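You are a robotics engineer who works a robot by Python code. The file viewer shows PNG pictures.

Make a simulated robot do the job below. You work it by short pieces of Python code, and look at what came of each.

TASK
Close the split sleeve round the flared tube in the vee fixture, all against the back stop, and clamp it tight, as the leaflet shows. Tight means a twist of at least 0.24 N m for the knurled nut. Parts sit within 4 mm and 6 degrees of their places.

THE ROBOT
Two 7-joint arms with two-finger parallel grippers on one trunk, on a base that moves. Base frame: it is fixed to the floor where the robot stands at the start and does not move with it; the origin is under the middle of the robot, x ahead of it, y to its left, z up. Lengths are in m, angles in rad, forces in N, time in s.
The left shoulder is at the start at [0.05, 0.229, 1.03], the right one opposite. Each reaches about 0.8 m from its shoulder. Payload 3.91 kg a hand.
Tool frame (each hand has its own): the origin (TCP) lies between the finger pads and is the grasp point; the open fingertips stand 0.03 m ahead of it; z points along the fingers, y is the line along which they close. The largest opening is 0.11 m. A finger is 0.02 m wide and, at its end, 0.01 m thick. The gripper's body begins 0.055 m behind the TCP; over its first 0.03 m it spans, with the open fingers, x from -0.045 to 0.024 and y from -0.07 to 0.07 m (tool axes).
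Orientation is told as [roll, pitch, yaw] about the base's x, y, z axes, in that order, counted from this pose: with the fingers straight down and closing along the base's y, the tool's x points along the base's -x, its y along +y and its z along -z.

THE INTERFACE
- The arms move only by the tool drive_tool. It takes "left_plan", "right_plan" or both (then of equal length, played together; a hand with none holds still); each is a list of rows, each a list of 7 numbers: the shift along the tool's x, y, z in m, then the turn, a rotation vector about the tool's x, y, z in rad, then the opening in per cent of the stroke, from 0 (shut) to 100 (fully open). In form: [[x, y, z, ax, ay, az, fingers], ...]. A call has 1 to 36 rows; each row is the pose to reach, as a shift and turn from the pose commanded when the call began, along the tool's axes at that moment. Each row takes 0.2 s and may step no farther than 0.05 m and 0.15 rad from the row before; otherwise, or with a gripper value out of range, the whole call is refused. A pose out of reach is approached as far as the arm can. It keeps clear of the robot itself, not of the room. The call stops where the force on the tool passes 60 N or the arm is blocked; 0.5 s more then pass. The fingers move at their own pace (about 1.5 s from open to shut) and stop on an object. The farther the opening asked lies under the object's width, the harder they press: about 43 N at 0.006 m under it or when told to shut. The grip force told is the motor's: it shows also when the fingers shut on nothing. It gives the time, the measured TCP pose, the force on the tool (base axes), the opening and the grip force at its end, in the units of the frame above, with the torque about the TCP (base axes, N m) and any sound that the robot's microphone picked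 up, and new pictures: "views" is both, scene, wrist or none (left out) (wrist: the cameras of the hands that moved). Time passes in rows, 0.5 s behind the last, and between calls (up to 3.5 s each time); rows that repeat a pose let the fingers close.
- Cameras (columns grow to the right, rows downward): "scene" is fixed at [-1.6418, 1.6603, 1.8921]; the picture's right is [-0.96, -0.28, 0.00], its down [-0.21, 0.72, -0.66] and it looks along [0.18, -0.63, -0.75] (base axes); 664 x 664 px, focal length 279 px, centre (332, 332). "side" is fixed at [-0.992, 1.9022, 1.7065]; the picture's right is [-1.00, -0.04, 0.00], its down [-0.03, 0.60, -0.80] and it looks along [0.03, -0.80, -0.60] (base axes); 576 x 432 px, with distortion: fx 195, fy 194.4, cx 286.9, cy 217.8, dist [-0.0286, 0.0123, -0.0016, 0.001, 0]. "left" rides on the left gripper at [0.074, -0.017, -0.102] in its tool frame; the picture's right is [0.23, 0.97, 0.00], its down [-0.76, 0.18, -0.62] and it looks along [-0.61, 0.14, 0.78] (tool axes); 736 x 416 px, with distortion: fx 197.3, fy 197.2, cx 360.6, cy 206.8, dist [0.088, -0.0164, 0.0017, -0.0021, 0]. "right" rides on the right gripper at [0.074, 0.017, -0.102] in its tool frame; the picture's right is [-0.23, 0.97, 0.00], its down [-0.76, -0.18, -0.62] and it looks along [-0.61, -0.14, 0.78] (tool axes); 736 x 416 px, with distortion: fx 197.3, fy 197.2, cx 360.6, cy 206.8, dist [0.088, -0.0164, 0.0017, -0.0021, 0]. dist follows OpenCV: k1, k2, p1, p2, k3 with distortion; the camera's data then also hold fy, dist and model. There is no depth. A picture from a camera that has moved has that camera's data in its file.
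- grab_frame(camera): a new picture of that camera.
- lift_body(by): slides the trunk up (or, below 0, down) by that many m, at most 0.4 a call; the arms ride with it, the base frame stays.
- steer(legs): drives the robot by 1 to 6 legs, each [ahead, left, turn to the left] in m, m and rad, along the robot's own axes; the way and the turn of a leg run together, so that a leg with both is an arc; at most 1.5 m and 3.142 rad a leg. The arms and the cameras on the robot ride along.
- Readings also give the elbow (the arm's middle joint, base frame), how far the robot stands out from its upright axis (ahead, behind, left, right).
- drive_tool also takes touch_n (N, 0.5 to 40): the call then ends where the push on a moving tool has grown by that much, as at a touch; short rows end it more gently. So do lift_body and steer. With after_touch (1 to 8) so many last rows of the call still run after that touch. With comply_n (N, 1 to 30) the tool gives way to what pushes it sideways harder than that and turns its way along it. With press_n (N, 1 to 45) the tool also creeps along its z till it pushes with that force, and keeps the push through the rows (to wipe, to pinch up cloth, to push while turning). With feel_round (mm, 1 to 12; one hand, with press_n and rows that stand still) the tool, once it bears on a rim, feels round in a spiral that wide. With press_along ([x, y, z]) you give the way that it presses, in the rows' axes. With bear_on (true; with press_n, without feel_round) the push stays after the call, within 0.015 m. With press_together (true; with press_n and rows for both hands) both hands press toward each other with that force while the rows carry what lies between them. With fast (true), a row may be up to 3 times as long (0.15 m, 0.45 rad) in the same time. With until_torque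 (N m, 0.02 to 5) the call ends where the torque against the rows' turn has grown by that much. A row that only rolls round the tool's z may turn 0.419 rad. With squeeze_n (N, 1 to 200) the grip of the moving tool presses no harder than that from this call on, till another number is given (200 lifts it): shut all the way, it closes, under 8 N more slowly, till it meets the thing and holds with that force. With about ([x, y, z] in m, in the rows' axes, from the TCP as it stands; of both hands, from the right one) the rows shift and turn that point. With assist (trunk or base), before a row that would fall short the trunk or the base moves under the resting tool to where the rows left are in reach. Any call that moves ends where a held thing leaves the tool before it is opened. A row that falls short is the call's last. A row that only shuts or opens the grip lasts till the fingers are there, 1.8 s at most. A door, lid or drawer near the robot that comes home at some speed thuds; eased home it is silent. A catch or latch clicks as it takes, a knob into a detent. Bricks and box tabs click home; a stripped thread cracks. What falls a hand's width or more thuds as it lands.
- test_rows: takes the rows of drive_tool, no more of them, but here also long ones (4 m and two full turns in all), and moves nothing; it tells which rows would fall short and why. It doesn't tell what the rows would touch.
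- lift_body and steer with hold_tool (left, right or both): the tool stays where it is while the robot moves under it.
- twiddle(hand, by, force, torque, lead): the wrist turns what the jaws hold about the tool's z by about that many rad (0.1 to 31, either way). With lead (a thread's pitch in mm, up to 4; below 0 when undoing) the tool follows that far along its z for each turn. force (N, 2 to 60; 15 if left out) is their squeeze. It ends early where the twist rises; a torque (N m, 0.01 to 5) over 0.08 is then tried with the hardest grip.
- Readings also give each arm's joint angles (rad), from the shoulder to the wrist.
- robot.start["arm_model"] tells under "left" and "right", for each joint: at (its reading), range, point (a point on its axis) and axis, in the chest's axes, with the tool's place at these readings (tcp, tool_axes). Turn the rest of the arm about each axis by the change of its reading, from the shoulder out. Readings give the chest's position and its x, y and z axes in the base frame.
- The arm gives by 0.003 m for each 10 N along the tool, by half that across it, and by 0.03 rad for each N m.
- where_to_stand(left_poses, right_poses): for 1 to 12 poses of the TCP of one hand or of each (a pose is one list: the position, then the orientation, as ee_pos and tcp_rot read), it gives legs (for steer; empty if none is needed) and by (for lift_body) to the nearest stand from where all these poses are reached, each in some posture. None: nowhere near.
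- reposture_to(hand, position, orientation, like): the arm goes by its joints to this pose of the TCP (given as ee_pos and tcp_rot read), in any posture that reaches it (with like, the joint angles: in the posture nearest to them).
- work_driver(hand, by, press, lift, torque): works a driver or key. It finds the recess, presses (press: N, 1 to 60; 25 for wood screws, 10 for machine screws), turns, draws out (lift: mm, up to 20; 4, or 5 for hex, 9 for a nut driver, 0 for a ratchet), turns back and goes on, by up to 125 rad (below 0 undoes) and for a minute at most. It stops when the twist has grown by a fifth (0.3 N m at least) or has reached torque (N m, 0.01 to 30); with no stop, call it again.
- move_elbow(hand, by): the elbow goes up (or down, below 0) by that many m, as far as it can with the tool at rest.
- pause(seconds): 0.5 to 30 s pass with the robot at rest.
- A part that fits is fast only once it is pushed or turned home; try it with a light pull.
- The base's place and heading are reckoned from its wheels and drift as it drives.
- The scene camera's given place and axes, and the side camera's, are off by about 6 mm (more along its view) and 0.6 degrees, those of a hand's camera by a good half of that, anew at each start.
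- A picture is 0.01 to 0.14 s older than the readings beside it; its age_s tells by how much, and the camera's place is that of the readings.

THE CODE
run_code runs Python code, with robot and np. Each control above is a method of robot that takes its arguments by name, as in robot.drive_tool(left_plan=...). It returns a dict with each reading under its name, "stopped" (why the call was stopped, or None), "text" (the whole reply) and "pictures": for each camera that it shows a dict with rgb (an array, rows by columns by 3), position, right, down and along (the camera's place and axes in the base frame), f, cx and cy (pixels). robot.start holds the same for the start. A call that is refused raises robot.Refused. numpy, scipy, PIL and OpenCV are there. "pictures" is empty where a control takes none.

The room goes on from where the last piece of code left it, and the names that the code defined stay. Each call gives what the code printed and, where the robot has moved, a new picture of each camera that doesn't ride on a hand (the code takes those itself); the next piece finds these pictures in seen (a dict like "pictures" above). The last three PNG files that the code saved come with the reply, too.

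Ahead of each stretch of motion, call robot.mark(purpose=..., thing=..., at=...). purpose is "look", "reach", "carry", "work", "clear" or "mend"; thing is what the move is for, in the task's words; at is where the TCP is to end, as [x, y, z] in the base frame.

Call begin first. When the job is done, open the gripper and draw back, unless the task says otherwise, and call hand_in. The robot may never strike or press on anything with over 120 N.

Request:
begin()

```text
The code runs in /workdir/runs/start0.
clock: 0.0
left_ee_pos: [0.353, 0.2237, 1.1586]
left_tcp_rot: [0.001, -0.002, 0.002]
left_contact_force: [0.0, 0.1, 0.6]
left_torque: [-0.03, -0.01, 0.0]
left_finger_gap: 0.1102
left_grip_force: 0.0
left_joint angles: [-0.237, 2.496, 0.82, 1.669, 2.52, -1.761, 0.712]
left_elbow: [0.1244, 0.4035, 1.2747]
right_ee_pos: [0.4071, -0.0855, 1.1673]
right_tcp_rot: [-0.001, 0.0, 0.0]
right_contact_force: [-0.4, -0.1, -0.7]
right_torque: [-0.05, -0.03, -0.03]
right_finger_gap: 0.11
right_grip_force: 0.1
right_joint angles: [2.257, 0.358, -1.484, 1.321, -0.979, 2.011, -2.011]
right_elbow: [0.2795, -0.3194, 1.2202]
trunk travel left (down, up): [-0.25, 0.253]
robot x, y, heading: [-0.0001, -0.0006, -0.001]
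stands out: [0.453, 0.295, 0.478, 0.383]
chest position: [0.0001, -0.0003, 1.0292]
chest axes: [[1.0, 0.0, 0.0], [0.0, 1.0, 0.0], [0.0, 0.0, 1.0]]
at 0 s; pictures: scene, side
```

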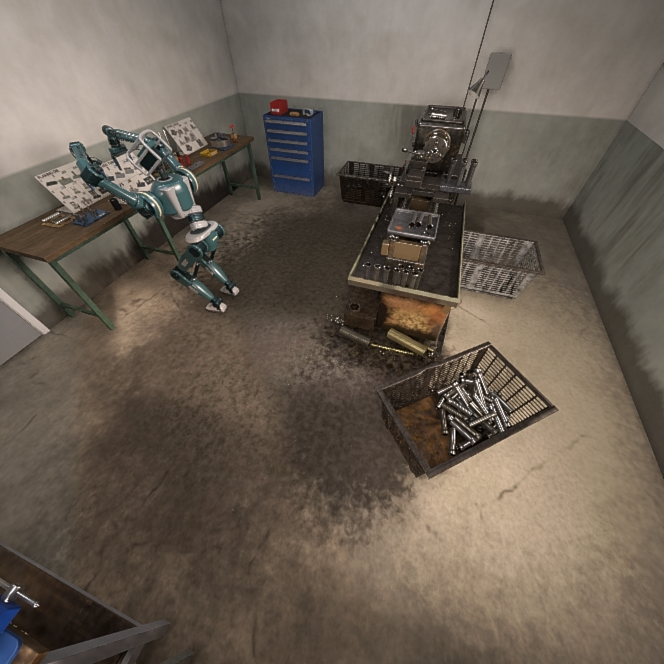

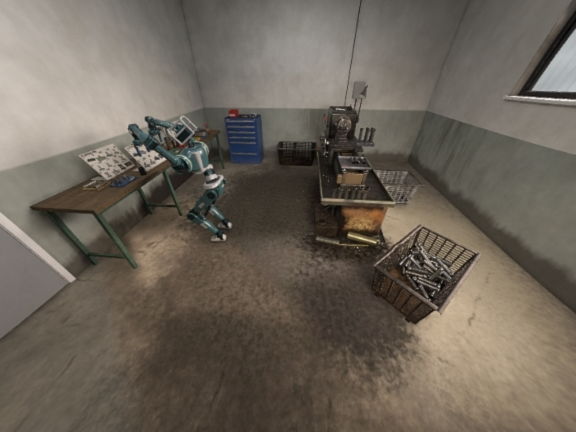

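```python
from PIL import Image
import cv2, os
print(robot.start.keys())
print(robot.start['text'])
print(robot.start['arm_model'])
def save(p,name,scale=1,crop=None):
    a=p['rgb'] if isinstance(p,dict) else p
    im=Image.fromarray(np.asarray(a).astype(np.uint8))
    if crop: im=im.crop(crop)
    if scale!=1: im=im.resize((int(im.width*scale),int(im.height*scale)),Image.LANCZOS)
    im.save(name)
L=robot.grab_frame(camera='left'); R=robot.grab_frame(camera='right')
print(L.keys())
L=L['pictures']['left'];R=R['pictures']['right']
print({k:v for k,v in L.items() if k!='rgb'})
print({k:v for k,v in R.items() if k!='rgb'})
save(L,'l.png',2);save(R,'r.png',2)
save(robot.start['pictures']['scene'],'s.png',4,(0,90,280,330))
```

```text
dict_keys(['stopped', 'text', 'clock', 'left_ee_pos', 'left_tcp_rot', 'left_contact_force', 'left_torque', 'left_finger_gap', 'left_grip_force', 'left_joint angles', 'left_elbow', 'right_ee_pos', 'right_tcp_rot', 'right_contact_force', 'right_torque', 'right_finger_gap', 'right_grip_force', 'right_joint angles', 'right_elbow', 'trunk travel left (down, up)', 'robot x, y, heading', 'stands out', 'chest position', 'chest axes', 'pictures', 'arm_model'])
clock: 0.0
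left_ee_pos: [0.353, 0.2237, 1.1586]
left_tcp_rot: [0.001, -0.002, 0.002]
left_contact_force: [0.0, 0.1, 0.6]
left_torque: [-0.03, -0.01, 0.0]
left_finger_gap: 0.1102
left_grip_force: 0.0
left_joint angles: [-0.237, 2.496, 0.82, 1.669, 2.52, -1.761, 0.712]
left_elbow: [0.1244, 0.4035, 1.2747]
right_ee_pos: [0.4071, -0.0855, 1.1673]
right_tcp_rot: [-0.001, 0.0, 0.0]
right_contact_force: [-0.4, -0.1, -0.7]
right_torque: [-0.05, -0.03, -0.03]
right_finger_gap: 0.11
right_grip_force: 0.1
right_joint angles: [2.257, 0.358, -1.484, 1.321, -0.979, 2.011, -2.011]
right_elbow: [0.2795, -0.3194, 1.2202]
trunk travel left (down, up): [-0.25, 0.253]
robot x, y, heading: [-0.0001, -0.0006, -0.001]
stands out: [0.453, 0.295, 0.478, 0.383]
chest position: [0.0001, -0.0003, 1.0292]
chest axes: [[1.0, 0.0, 0.0], [0.0, 1.0, 0.0], [0.0, 0.0, 1.0]]
{'left': {'at': [-0.23771, 2.49669, 0.81961, 1.66871, 2.52078, -1.76034, 0.71122], 'range': [[-1.15192, 2.96706], [-0.40143, 2.56563], [-2.56563, 2.56563], [0.03491, 2.51327], [-2.86234, 2.86234], [-2.00713, 2.00713], [-3.00197, 3.00197]], 'point': [[0.05, 0.1646, 0.0], [0.05, 0.229, 0.0], [0.0675, 0.2849, 0.0722], [0.1237, 0.4037, 0.2461], [0.2004, 0.3531, 0.2802], [0.3523, 0.2225, 0.3188], [0.3523, 0.2225, 0.2638]], 'axis': [[0.0, -1.0, 0.0], [0.9719, 0.0, -0.2354], [-0.1881, -0.6012, -0.7767], [0.6138, 0.5454, -0.5708], [-0.7447, 0.6401, -0.1891], [-0.6518, -0.7584, -0.0006], [-0.0009, 0.0, 1.0]], 'slides': [False, False, False, False, False, False, False], 'tcp': [0.3525, 0.2225, 0.1288], 'tool_axes': [[-1.0, -0.0014, -0.0009], [-0.0014, 1.0, 0.0], [0.0009, 0.0, -1.0]]}, 'right': {'at': [2.25723, 0.35727, -1.48405, 1.32191, -0.97913, 2.00992, -2.01132], 'range': [[-1.15192, 2.96706], [-0.40143, 2.56563], [-2.56563, 2.56563], [0.03491, 2.51327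], [-2.86234, 2.86234], [-2.00713, 2.00713], [-3.00197, 3.00197]], 'point': [[0.05, -0.1646, 0.0], [0.05, -0.229, 0.0], [0.1174, -0.2615, 0.0552], [0.2789, -0.3187, 0.1898], [0.329, -0.2515, 0.2408], [0.4079, -0.0846, 0.3275], [0.4079, -0.0846, 0.2725]], 'axis': [[0.0, -1.0, 0.0], [0.6338, 0.0, -0.7735], [0.7246, -0.3496, 0.5938], [-0.6549, -0.0811, 0.7514], [0.3865, 0.8184, 0.4252], [-0.9043, 0.4269, 0.0002], [-0.0002, 0.0001, -1.0]], 'slides': [False, False, False, False, False, False, False], 'tcp': [0.4078, -0.0845, 0.1375], 'tool_axes': [[-1.0, 0.0005, 0.0002], [0.0005, 1.0, 0.0001], [-0.0002, 0.0001, -1.0]]}}
dict_keys(['stopped', 'text', 'taken', 'pictures'])
{'position': array([0.278 , 0.2052, 1.2606]), 'right': array([-2.295e-01,  9.733e-01,  5.000e-04]), 'down': array([0.7612, 0.1792, 0.6233]), 'along': array([ 0.6065,  0.1434, -0.782 ]), 'f': 197.3, 'cx': 360.6, 'cy': 206.8, 'fy': 197.2, 'dist': array([ 0.088 , -0.0164,  0.0017, -0.0021,  0.    ]), 'model': 'radial', 'age_s': 0.035}
{'position': array([ 0.3331, -0.0678,  1.2687]), 'right': array([0.2277, 0.9737, 0.001 ]), 'down': array([ 0.7613, -0.1785,  0.6233]), 'along': array([ 0.6072, -0.1412, -0.782 ]), 'f': 197.3, 'cx': 360.6, 'cy': 206.8, 'fy': 197.2, 'dist': array([ 0.088 , -0.0164,  0.0017, -0.0021,  0.    ]), 'model': 'radial', 'age_s': 0.021}
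at 0 s; pictures: l.png, r.png, s.png
```

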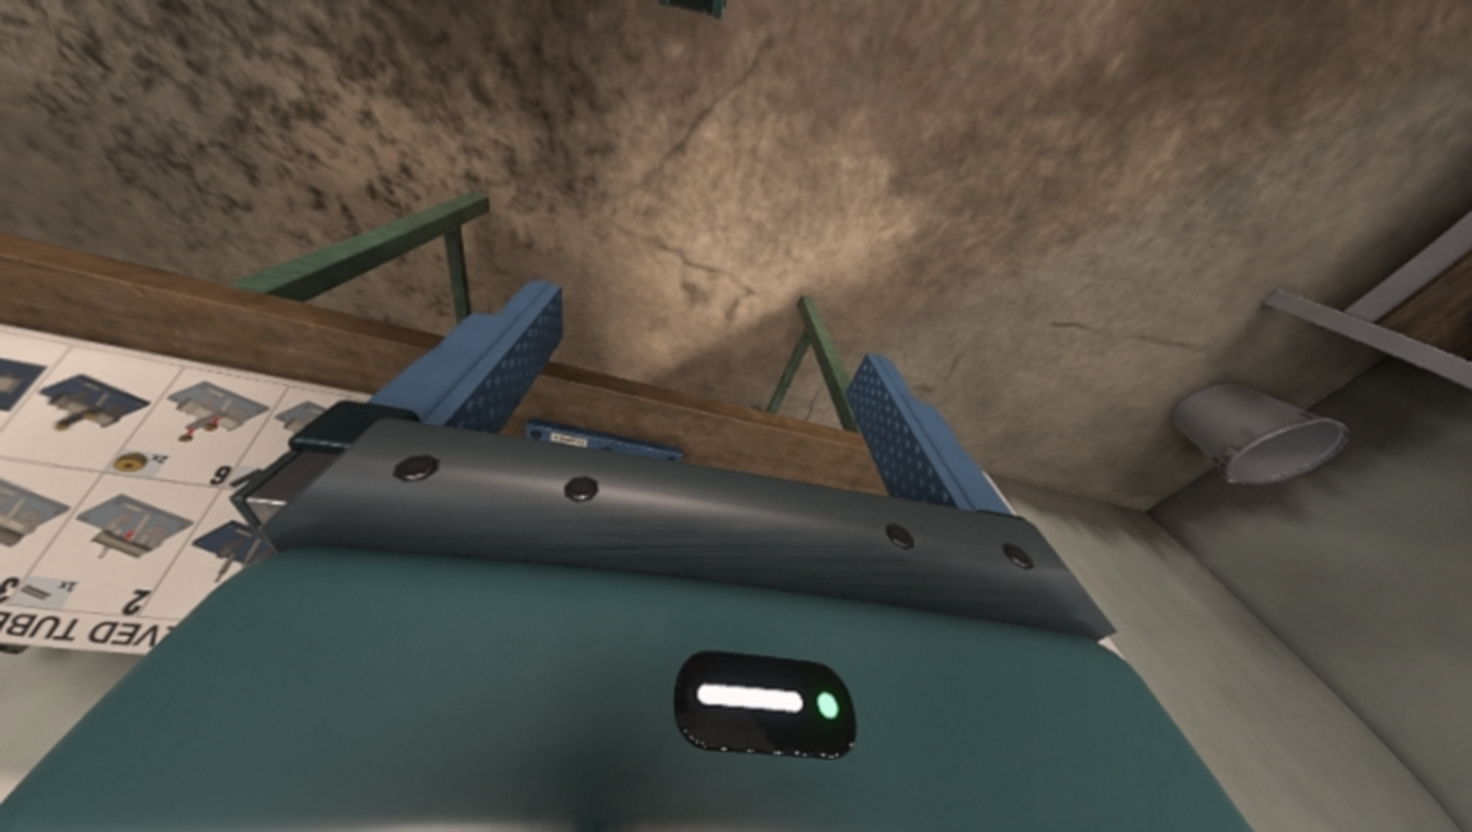

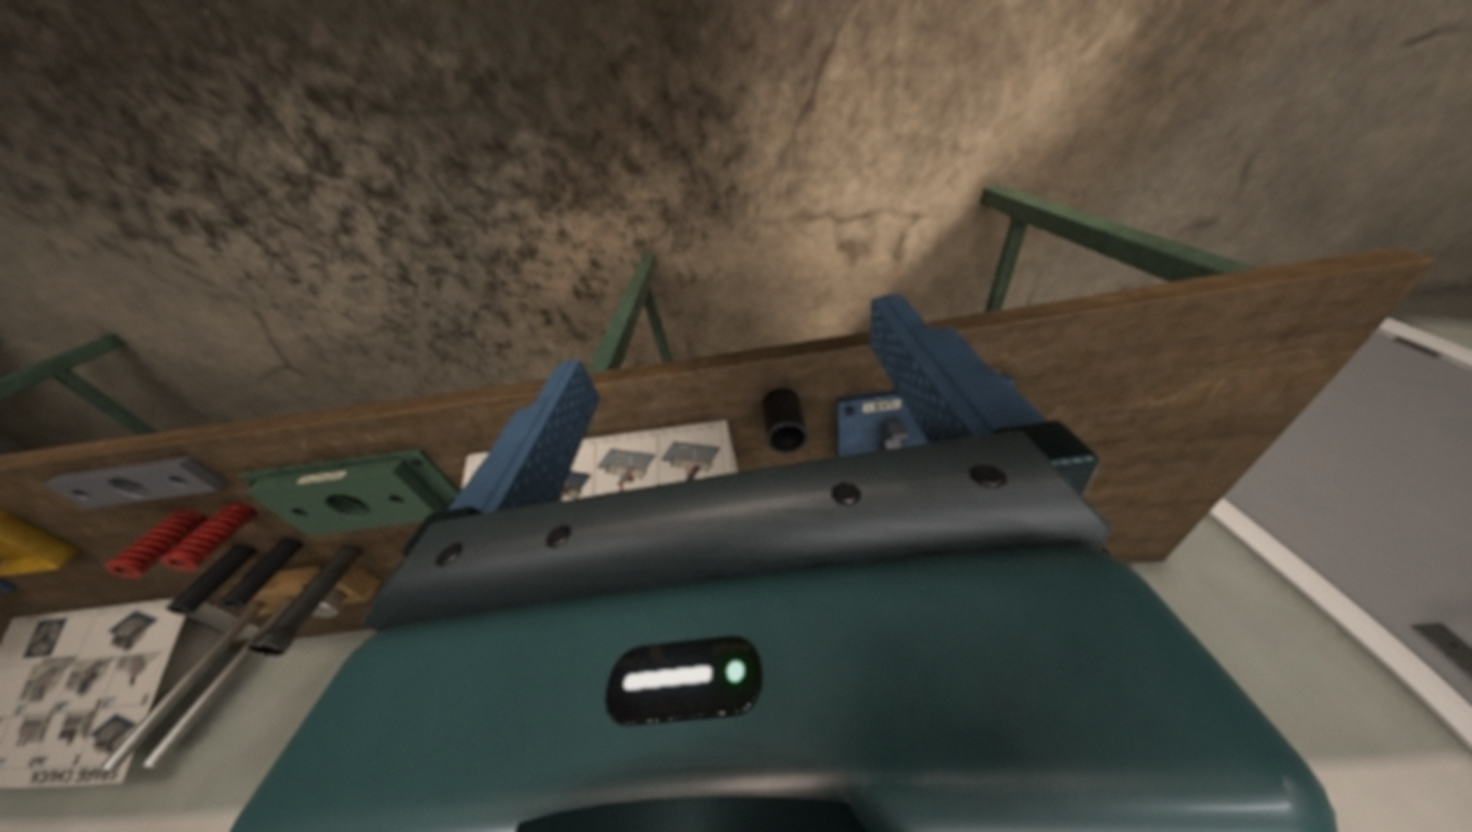

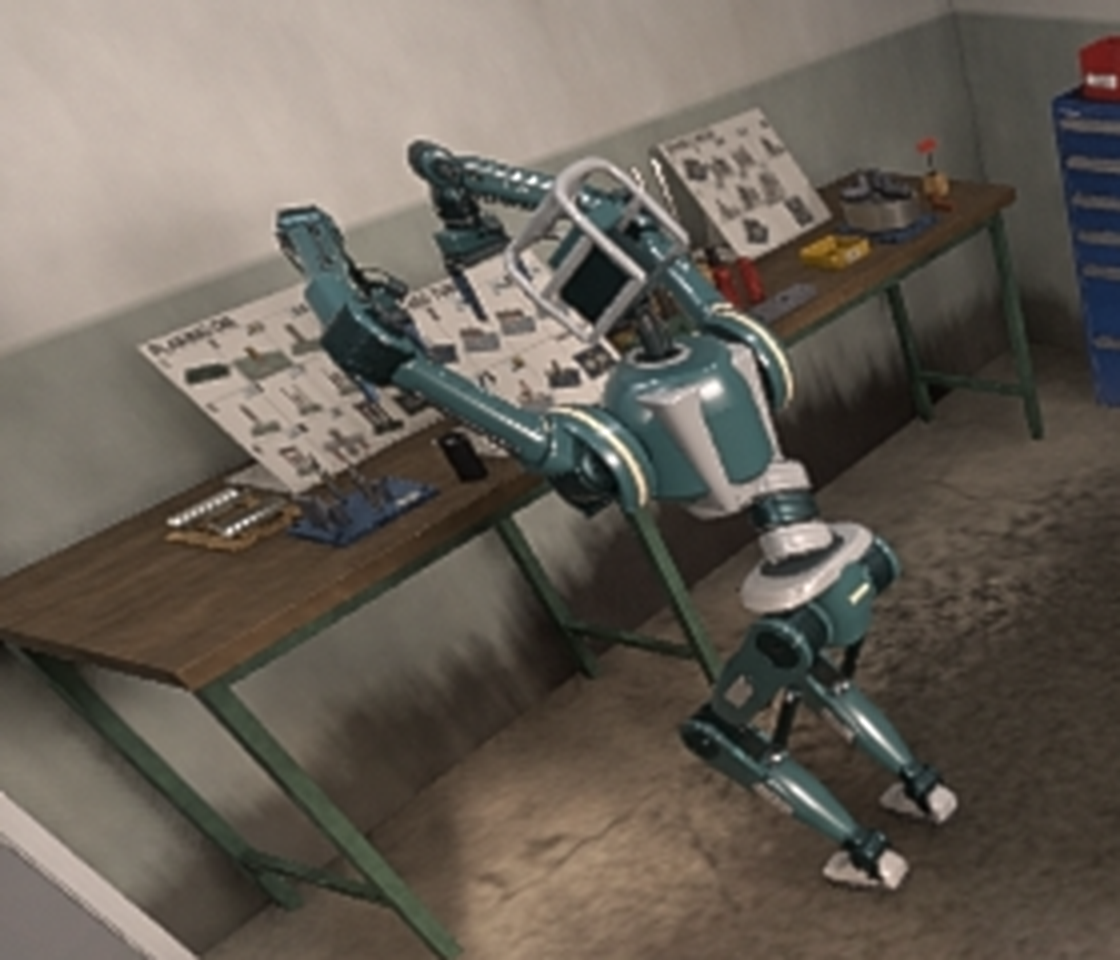

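```python
from scipy.spatial.transform import Rotation as Rot
def Kd(p):
    K=np.array([[p['f'],0,p['cx']],[0,p.get('fy',p['f']),p['cy']],[0,0,1.]])
    d=np.array(p.get('dist',np.zeros(5)),float)
    return K,d
def camR(p):
    M=np.array([p['right'],p['down'],p['along']],float).T
    U,_,Vt=np.linalg.svd(M); return U@Vt
def ray(p,u,v):
    K,d=Kd(p)
    x=cv2.undistortPointsIter(np.array([[[u,v]]],float),K,d,None,None,(3,100,1e-10))[0,0]
    r=camR(p)@np.array([x[0],x[1],1.]); return np.array(p['position'],float),r/np.linalg.norm(r)
def proj(p,X):
    K,d=Kd(p); X=np.atleast_2d(np.array(X,float))
    Xc=(X-np.array(p['position']))@camR(p)
    return cv2.projectPoints(Xc,np.zeros(3),np.zeros(3),K,d)[0][:,0,:]
def onz(p,u,v,z):
    o,r=ray(p,u,v); return o+r*(z-o[2])/r[2]
def tri(obs):
    A=np.zeros((3,3));b=np.zeros(3);rs=[]
    for p,u,v in obs:
        o,r=ray(p,u,v);M=np.eye(3)-np.outer(r,r);A+=M;b+=M@o;rs.append((o,M))
    X=np.linalg.solve(A,b); return X,[round(float(np.linalg.norm(M@(X-o))),4) for o,M in rs]
np.set_printoptions(precision=4,suppress=True)
S=robot.start['pictures']['scene'];SD=robot.start['pictures']['side']
print('fixture corner',tri([(L,530/2,420/2),(R,838/2,398/2)]))
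print('label',tri([(L,568/2,439/2),(R,881/2,406/2)]))
print('bench corner',tri([(R,1432/2,260/2),(S,190/4,90+685/4)]))
print('cup top',tri([(R,787/2,436/2),(S,452/4,90+438/4)]))
print('cup bot',tri([(R,781/2,400/2),(S,473/4,90+475/4)]))
save(np.rot90(L['rgb'],2),'l.png',4,(736-260,416-340,736,416-150))
save(SD,'sd.png',6,(20,100,220,250))
save(S,'s.png',8,(20,140,180,250))
```

```text
fixture corner (array([0.7039, 0.02  , 0.8064]), [0.0012, 0.0012])
label (array([0.7214, 0.0755, 0.8175]), [0.0003, 0.0003])
bench corner (array([0.6696, 0.6508, 0.7894]), [0.0019, 0.0019])
cup top (array([ 0.6887, -0.0545,  0.9019]), [0.0151, 0.0151])
cup bot (array([ 0.6852, -0.0522,  0.8296]), [0.0152, 0.0152])
at 0 s; pictures: l.png, sd.png, s.png
```

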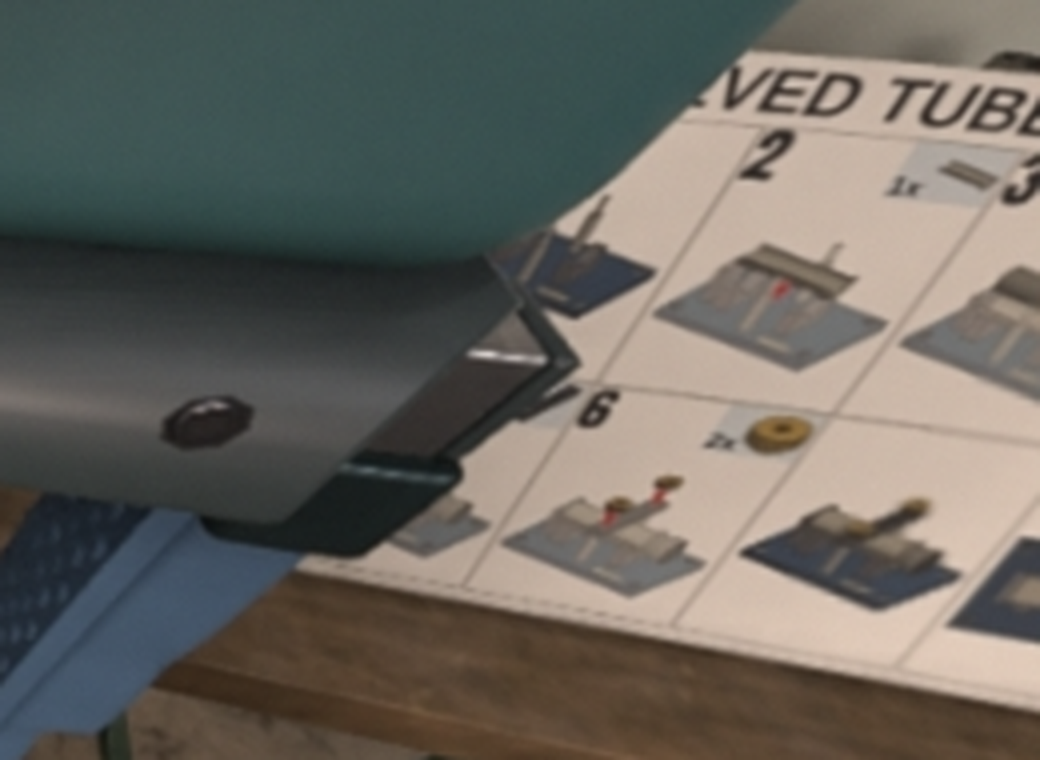

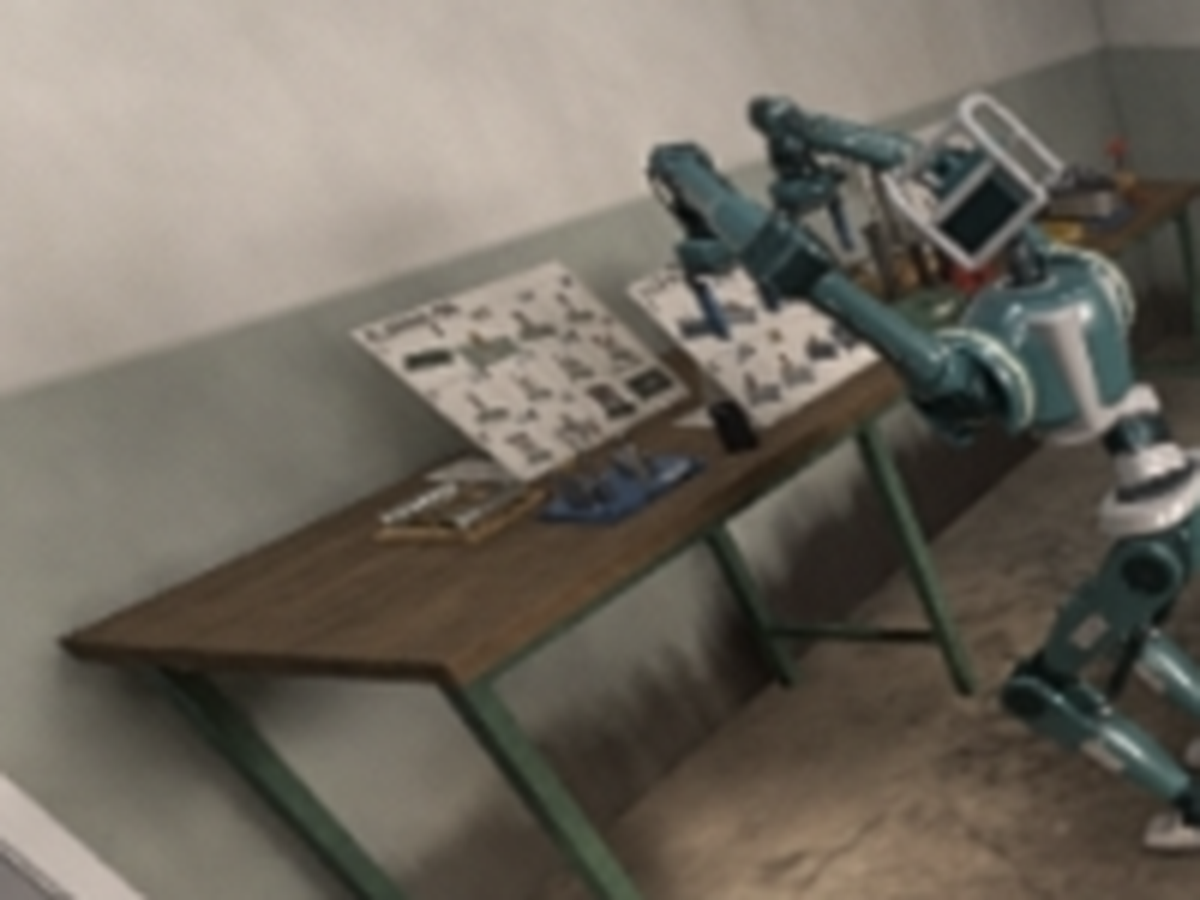

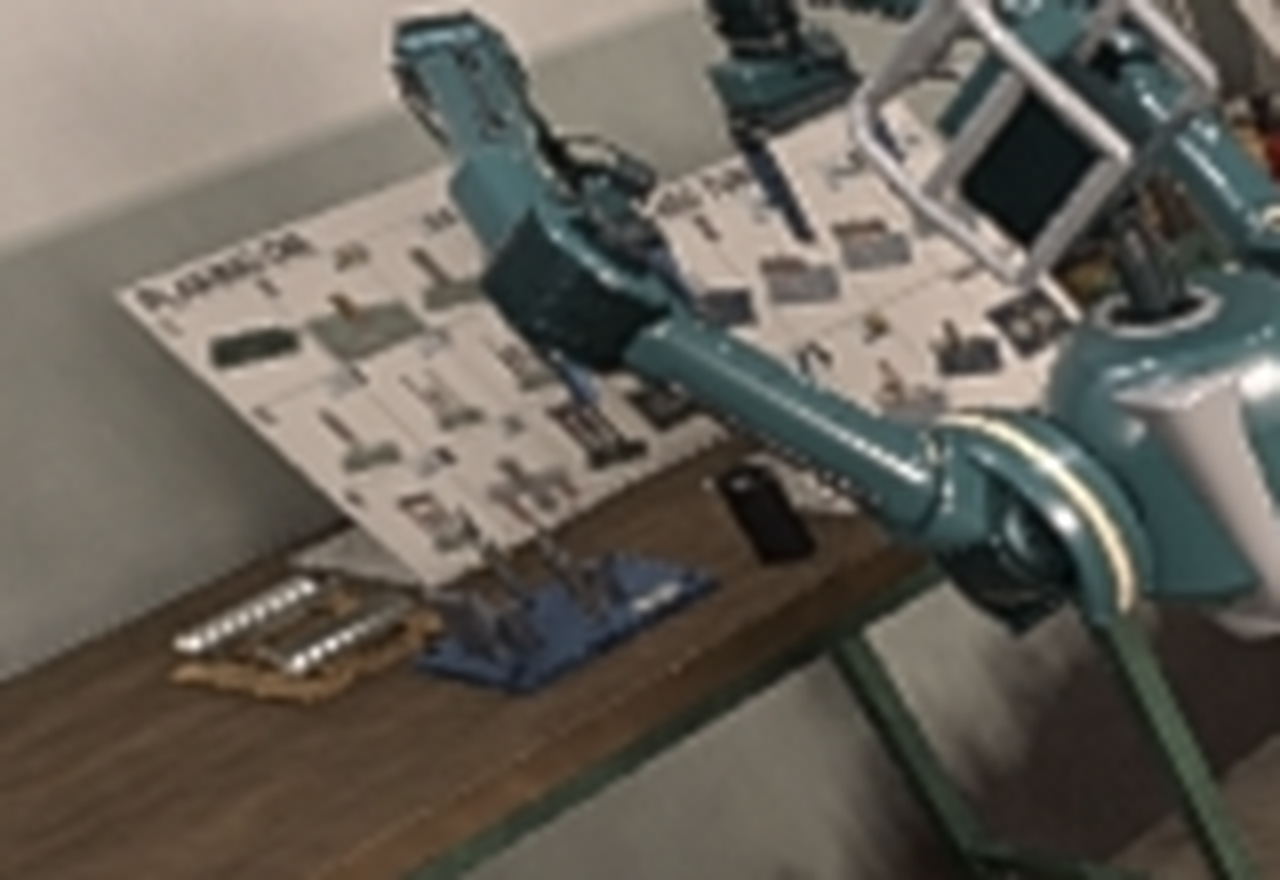

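```python
print('leg foot',tri([(L,485/2,200/2),(R,650/2,258/2)]))
print('leg foot2',tri([(L,805/2,298/2),(R,988/2,193/2)]))
for nm,(u,v) in dict(trayFL=(325,700),trayBL=(175,675),trayFR=(440,625),fixFL=(525,692),fixFR=(720,582),fixBL=(415,662),cup=(790,552),leafBL=(430,585)).items():
    print(nm,onz(S,20+u/8,140+v/8,0.8))
for nm,(u,v) in dict(trayFL=(465,540),trayBL=(378,535),trayFR=(545,490),fixFL=(612,522),fixFR=(705,465),fixBL=(540,515),cup=(742,445),leafBL=(525,482)).items():
    print(nm,onz(SD,20+u/6,100+v/6,0.8))
print('cup',onz(R,781/2,403/2,0.8))
print('leaf BL',tri([(R,727/2,421/2),(L,378/2,393/2)]), onz(R,727/2,421/2,0.81),onz(R,465/2,455/2,0.81))
print(robot.where_to_stand(left_poses=[[0.88,0.36,0.83,0,0,0],[0.78,0.12,0.86,0,0,0]],right_poses=[[0.72,-0.06,0.85,0,0,0],[0.78,0.12,0.86,0,0,0]]))
```

```text
leg foot (array([ 0.6686, -0.3703,  0.0002]), [0.0005, 0.0005])
leg foot2 (array([ 0.724 ,  0.5945, -0.0002]), [0.0046, 0.0046])
trayFL [0.9645 0.2837 0.8   ]
trayBL [1.1513 0.2867 0.8   ]
trayFR [0.9886 0.1319 0.8   ]
fixFL [0.7902 0.2167 0.8   ]
fixFR [ 0.7879 -0.0243  0.8   ]
fixBL [0.946  0.1996 0.8   ]
cup [ 0.7699 -0.101   0.8   ]
leafBL [1.0741 0.0659 0.8   ]
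trayFL [0.9311 0.3246 0.8   ]
trayBL [1.0884 0.3152 0.8   ]
trayFR [0.9406 0.143  0.8   ]
fixFL [0.734  0.2533 0.8   ]
fixFR [0.7228 0.0325 0.8   ]
fixBL [0.8759 0.2344 0.8   ]
cup [ 0.7099 -0.055   0.8   ]
leafBL [1.0013 0.1139 0.8   ]
cup [ 0.6977 -0.0613  0.8   ]
leaf BL (array([ 0.6748, -0.1404,  0.8404]), [0.0045, 0.0045]) [ 0.7052 -0.1453  0.81  ] [ 0.678  -0.5577  0.81  ]
{'stopped': None, 'text': 'legs: [[0.375, 0.075, 0.0]]\nby: 0.0', 'legs': [[0.375, 0.075, 0.0]], 'by': 0.0, 'pictures': {}}
at 0 s; pictures: scene, side
```

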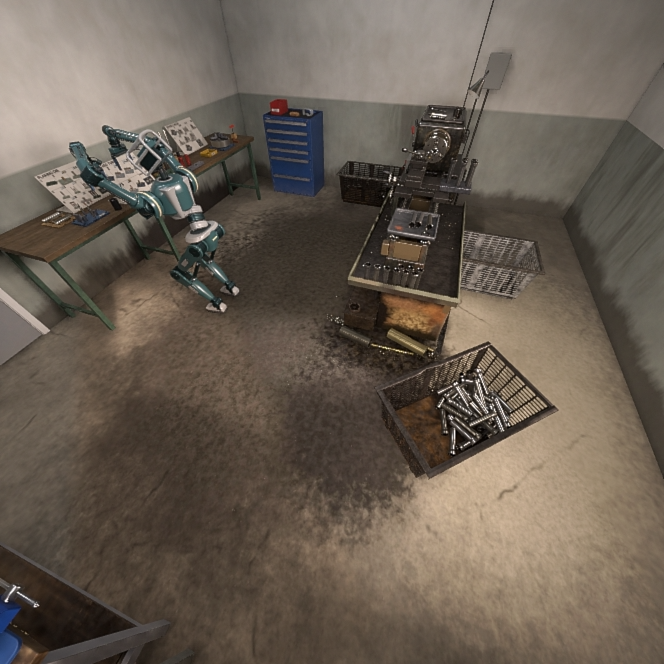

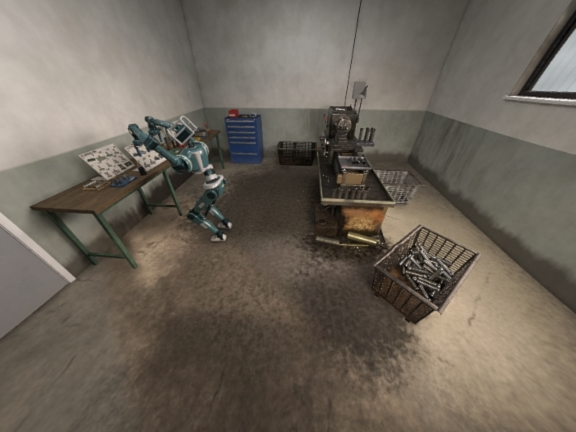

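```python
robot.mark(purpose='reach',thing='vee fixture and its parts on the bench',at=[0.57,0.25,1.16])
r=robot.steer(legs=[[0.22,0.03,0.0]])
print(r['text'])
def G(c): return robot.grab_frame(camera=c)['pictures'][c]
def rot(p): return np.ascontiguousarray(np.rot90(p['rgb'],2))
L1=G('left');R1=G('right')
save(rot(L1),'l.png',2);save(rot(R1),'r.png',2)
```

```text
clock: 1.9
left_ee_pos: [0.571, 0.2549, 1.158]
left_tcp_rot: [0.001, 0.0, 0.003]
left_contact_force: [0.5, 1.0, 0.6]
left_torque: [-0.02, 0.05, 0.02]
left_finger_gap: 0.1102
left_grip_force: 0.0
left_joint angles: [-0.237, 2.498, 0.82, 1.669, 2.52, -1.761, 0.712]
left_elbow: [0.3415, 0.4348, 1.2752]
right_ee_pos: [0.6262, -0.052, 1.1686]
right_tcp_rot: [-0.001, 0.0, 0.002]
right_contact_force: [0.5, 1.4, 0.3]
right_torque: [0.02, 0.02, 0.05]
right_finger_gap: 0.11
right_grip_force: 0.0
right_joint angles: [2.257, 0.358, -1.484, 1.321, -0.979, 2.011, -2.011]
right_elbow: [0.4976, -0.2903, 1.2199]
trunk travel left (down, up): [-0.25, 0.253]
robot x, y, heading: [0.2201, 0.0281, 0.006]
stands out: [0.453, 0.295, 0.479, 0.383]
chest position: [0.2189, 0.0321, 1.03]
chest axes: [[1.0, 0.0017, -0.0003], [-0.0017, 1.0, -0.0001], [0.0003, 0.0001, 1.0]]
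at 2 s; pictures: scene, side, l.png, r.png
```

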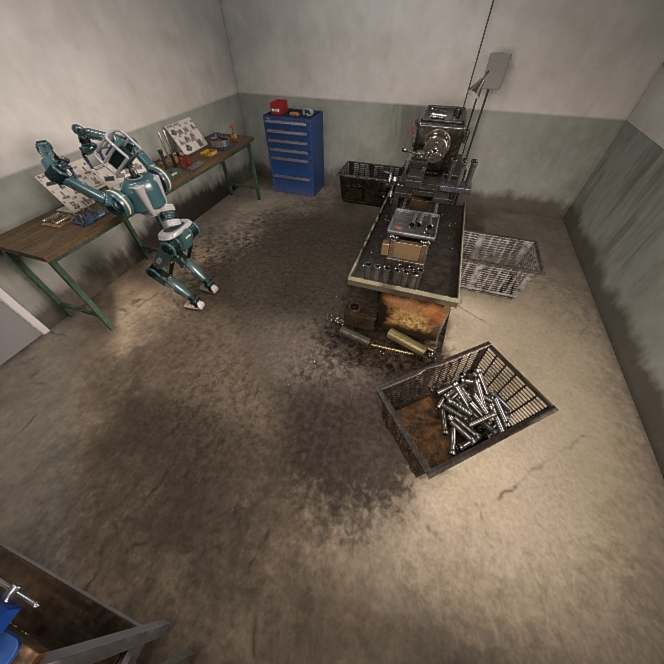

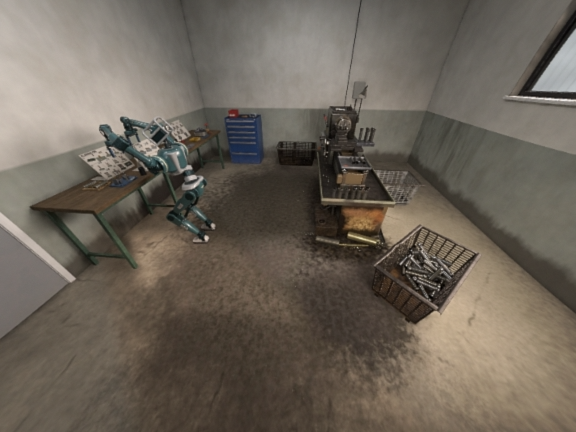

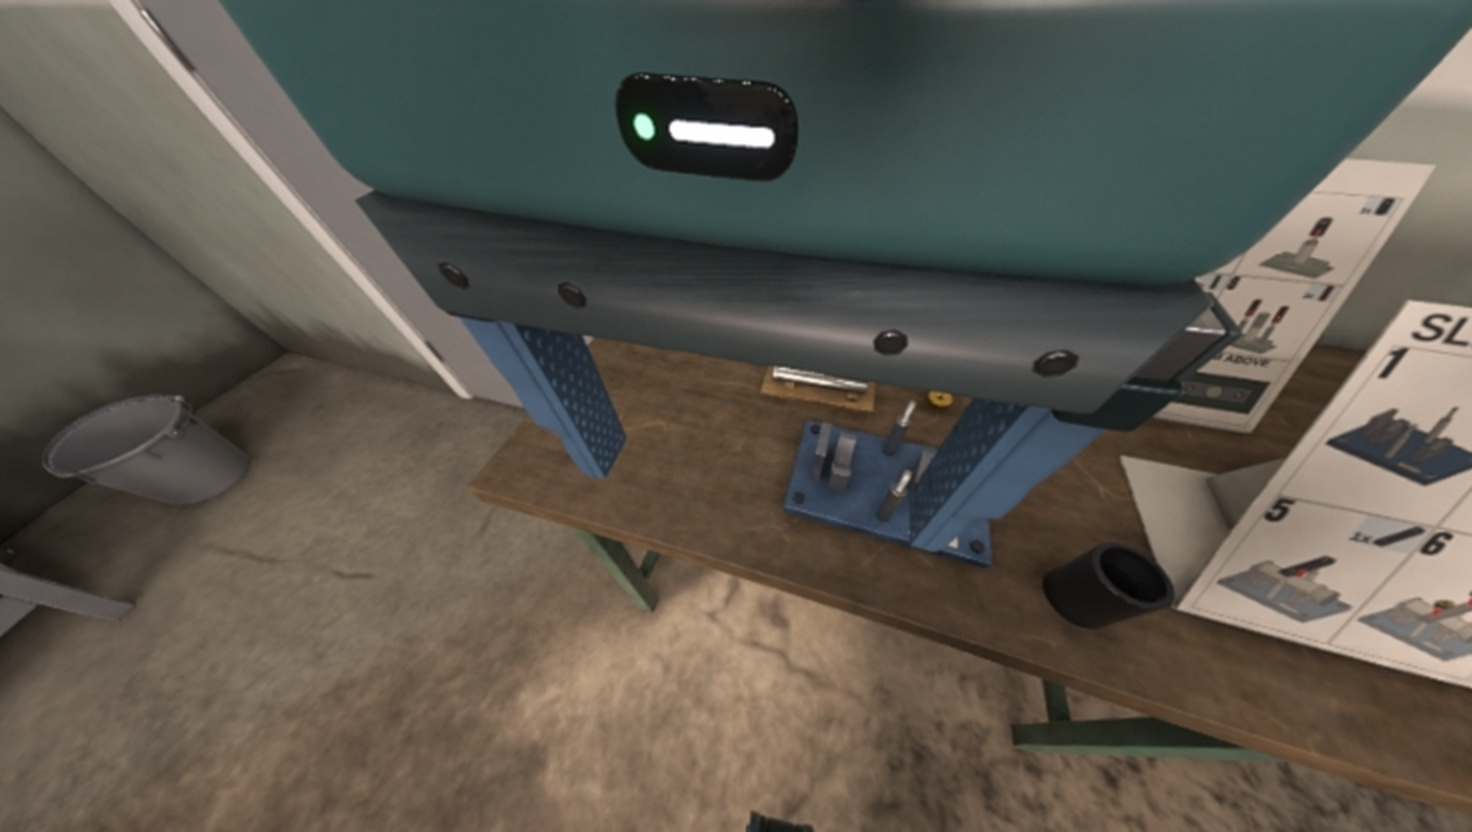

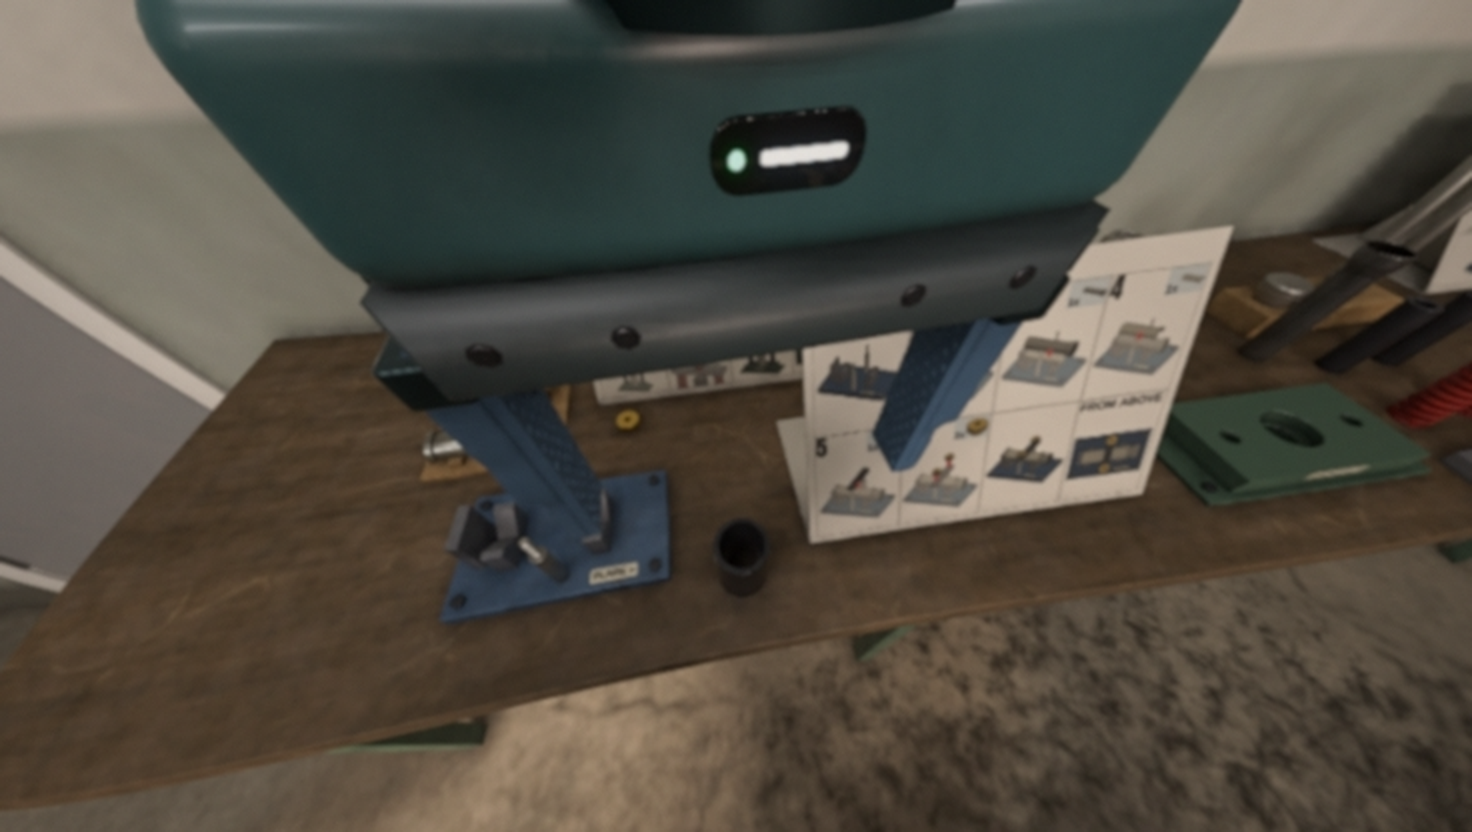

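```python
save(rot(R1),'r.png',6,(395,105,625,280))
save(rot(L1),'l.png',8,(370,170,520,290))
save(rot(R1),'r2.png',8,(200,185,350,320))
def U(u,v,s=1,x0=0,y0=0):
    # coordinates in a 180-degree turned, cropped, scaled picture -> raw pixel
    return 735-(x0+(u+.5)/s-.5),415-(y0+(v+.5)/s-.5)
print('nut',tri([(L1,*U(940,398,2)),(R1,*U(627,419,2))]))
print('fix FL',tri([(L1,*U(785,510,2)),(R1,*U(442,618,2))]))
print('fix FR',tri([(L1,*U(991,561,2)),(R1,*U(668,578,2))]))
print('rack FL',tri([(L1,*U(762,392,2)),(R1,*U(421,479,2))]))
print('stud front',tri([(L1,*U(908,474,2)),(R1,*U(524,541,2))]))
print('leaf BL',tri([(L1,*U(1178,608,2)),(R1,*U(811,543,2))]))
```

```text
nut (array([0.9372, 0.0561, 0.819 ]), [0.0001, 0.0001])
fix FL (array([0.7186, 0.244 , 0.8106]), [0.0039, 0.0039])
fix FR (array([0.7035, 0.0204, 0.8207]), [0.0016, 0.0016])
rack FL (array([0.9046, 0.3129, 0.8055]), [0.0015, 0.0015])
stud front (array([0.7332, 0.1303, 0.9129]), [0.0009, 0.0009])
leaf BL (array([ 0.7051, -0.145 ,  0.8149]), [0.0, 0.0])
at 2 s; pictures: r.png, l.png, r2.png
```

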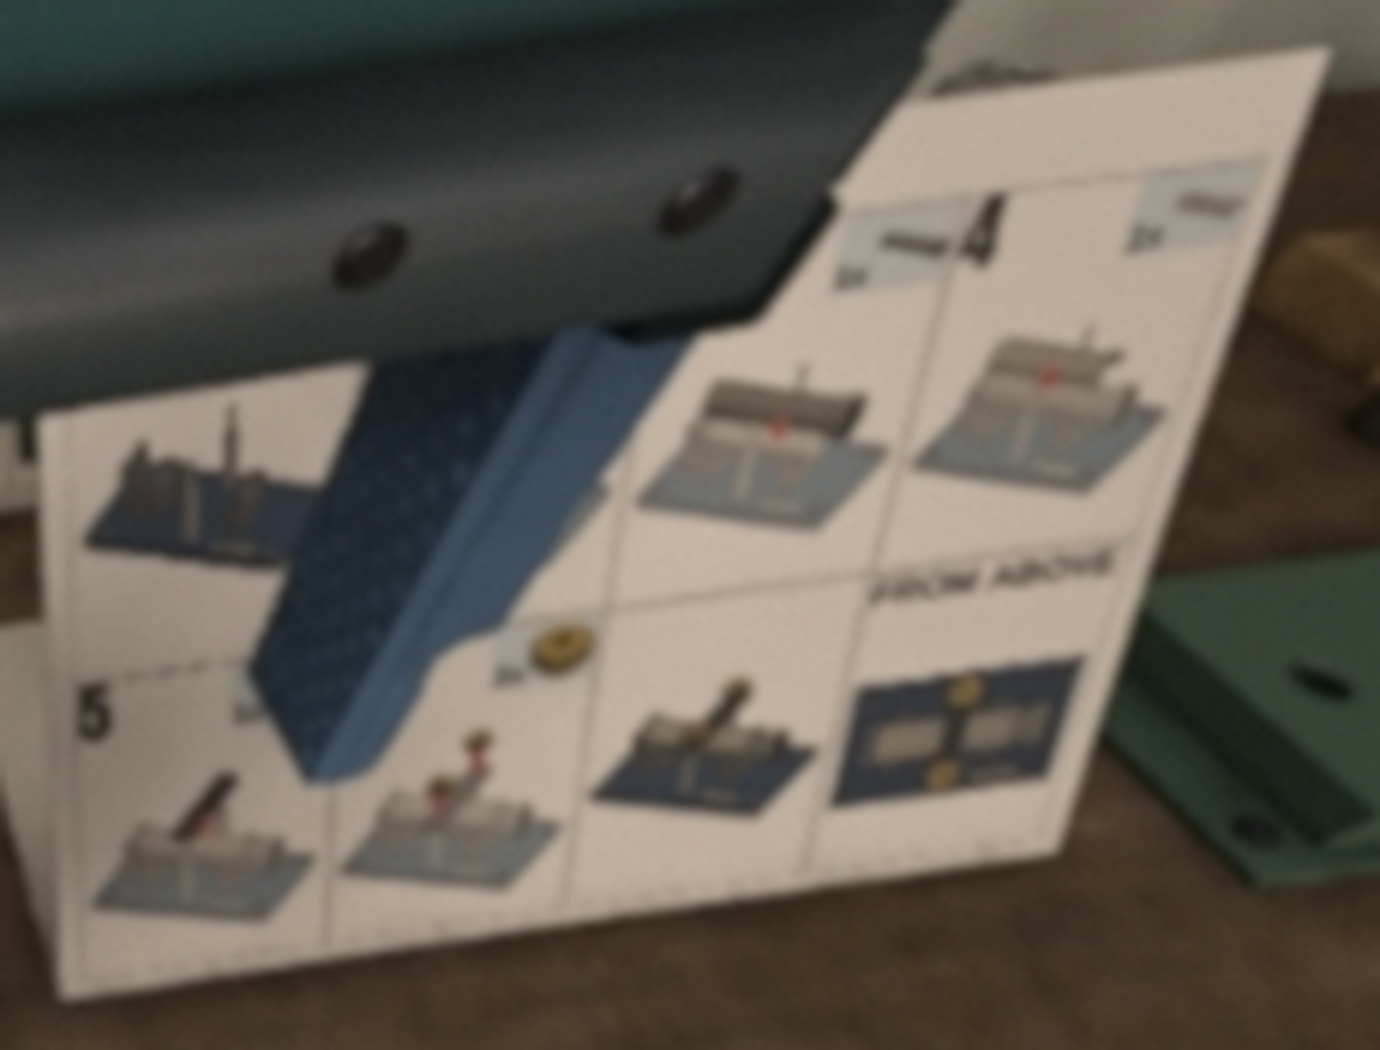

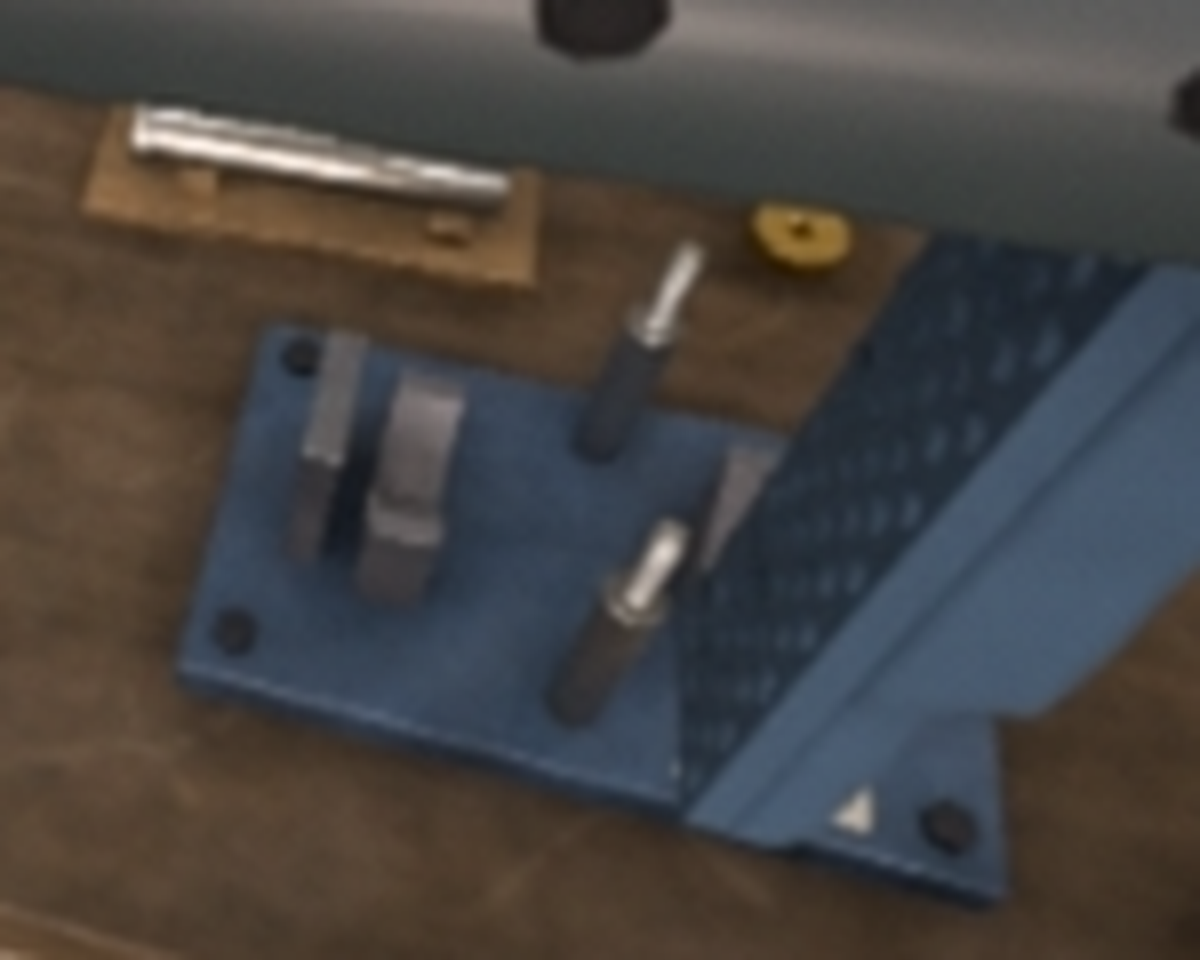

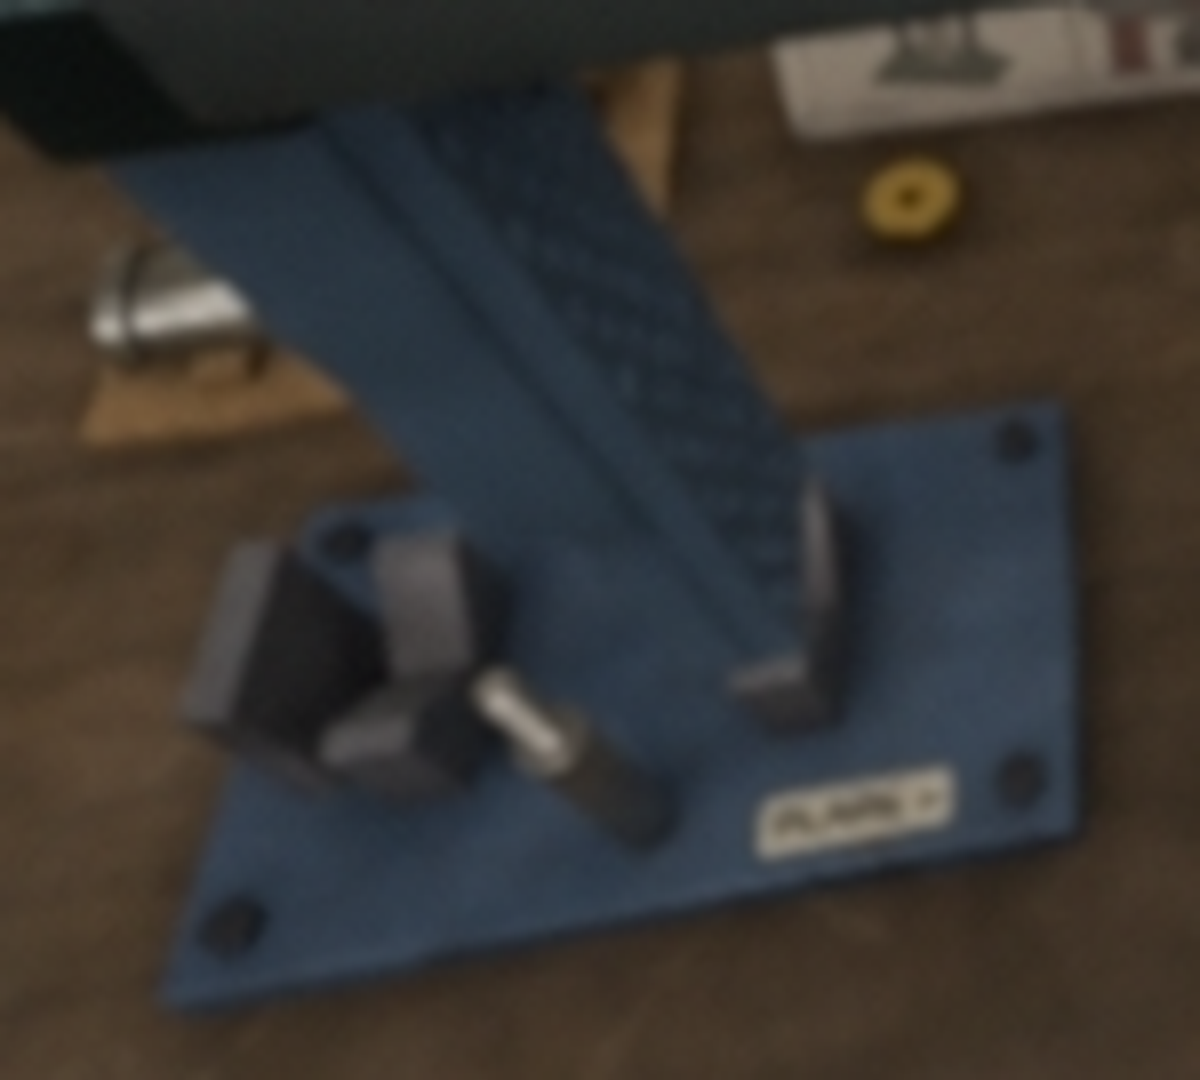

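```python
robot.mark(purpose='reach',thing='vee fixture and its parts on the bench',at=[0.80,0.26,1.16])
r=robot.steer(legs=[[0.23,0.0,0.0]])
print(r['text'])
L2=G('left');R2=G('right')
save(rot(L2),'l.png',2);save(rot(R2),'r.png',2)
save(r['pictures']['scene'],'s.png',4,(0,90,280,330))
```

```text
clock: 4.0
left_ee_pos: [0.7994, 0.257, 1.1584]
left_tcp_rot: [0.001, 0.0, 0.003]
left_contact_force: [-0.1, 0.1, -1.0]
left_torque: [-0.02, -0.05, 0.01]
left_finger_gap: 0.1102
left_grip_force: 0.0
left_joint angles: [-0.237, 2.498, 0.82, 1.669, 2.52, -1.761, 0.712]
left_elbow: [0.57, 0.4368, 1.2749]
right_ee_pos: [0.8544, -0.0506, 1.1674]
right_tcp_rot: [-0.001, 0.0, 0.002]
right_contact_force: [-0.5, 0.4, 0.2]
right_torque: [0.01, 0.0, 0.01]
right_finger_gap: 0.11
right_grip_force: 0.1
right_joint angles: [2.257, 0.356, -1.484, 1.321, -0.979, 2.011, -2.011]
right_elbow: [0.726, -0.284, 1.219]
trunk travel left (down, up): [-0.25, 0.253]
robot x, y, heading: [0.4484, 0.034, 0.003]
stands out: [0.453, 0.295, 0.478, 0.383]
chest position: [0.4478, 0.0339, 1.0299]
chest axes: [[1.0, 0.0026, -0.0002], [-0.0026, 1.0, 0.0], [0.0002, 0.0, 1.0]]
at 4 s; pictures: scene, side, l.png, r.png, s.png
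```

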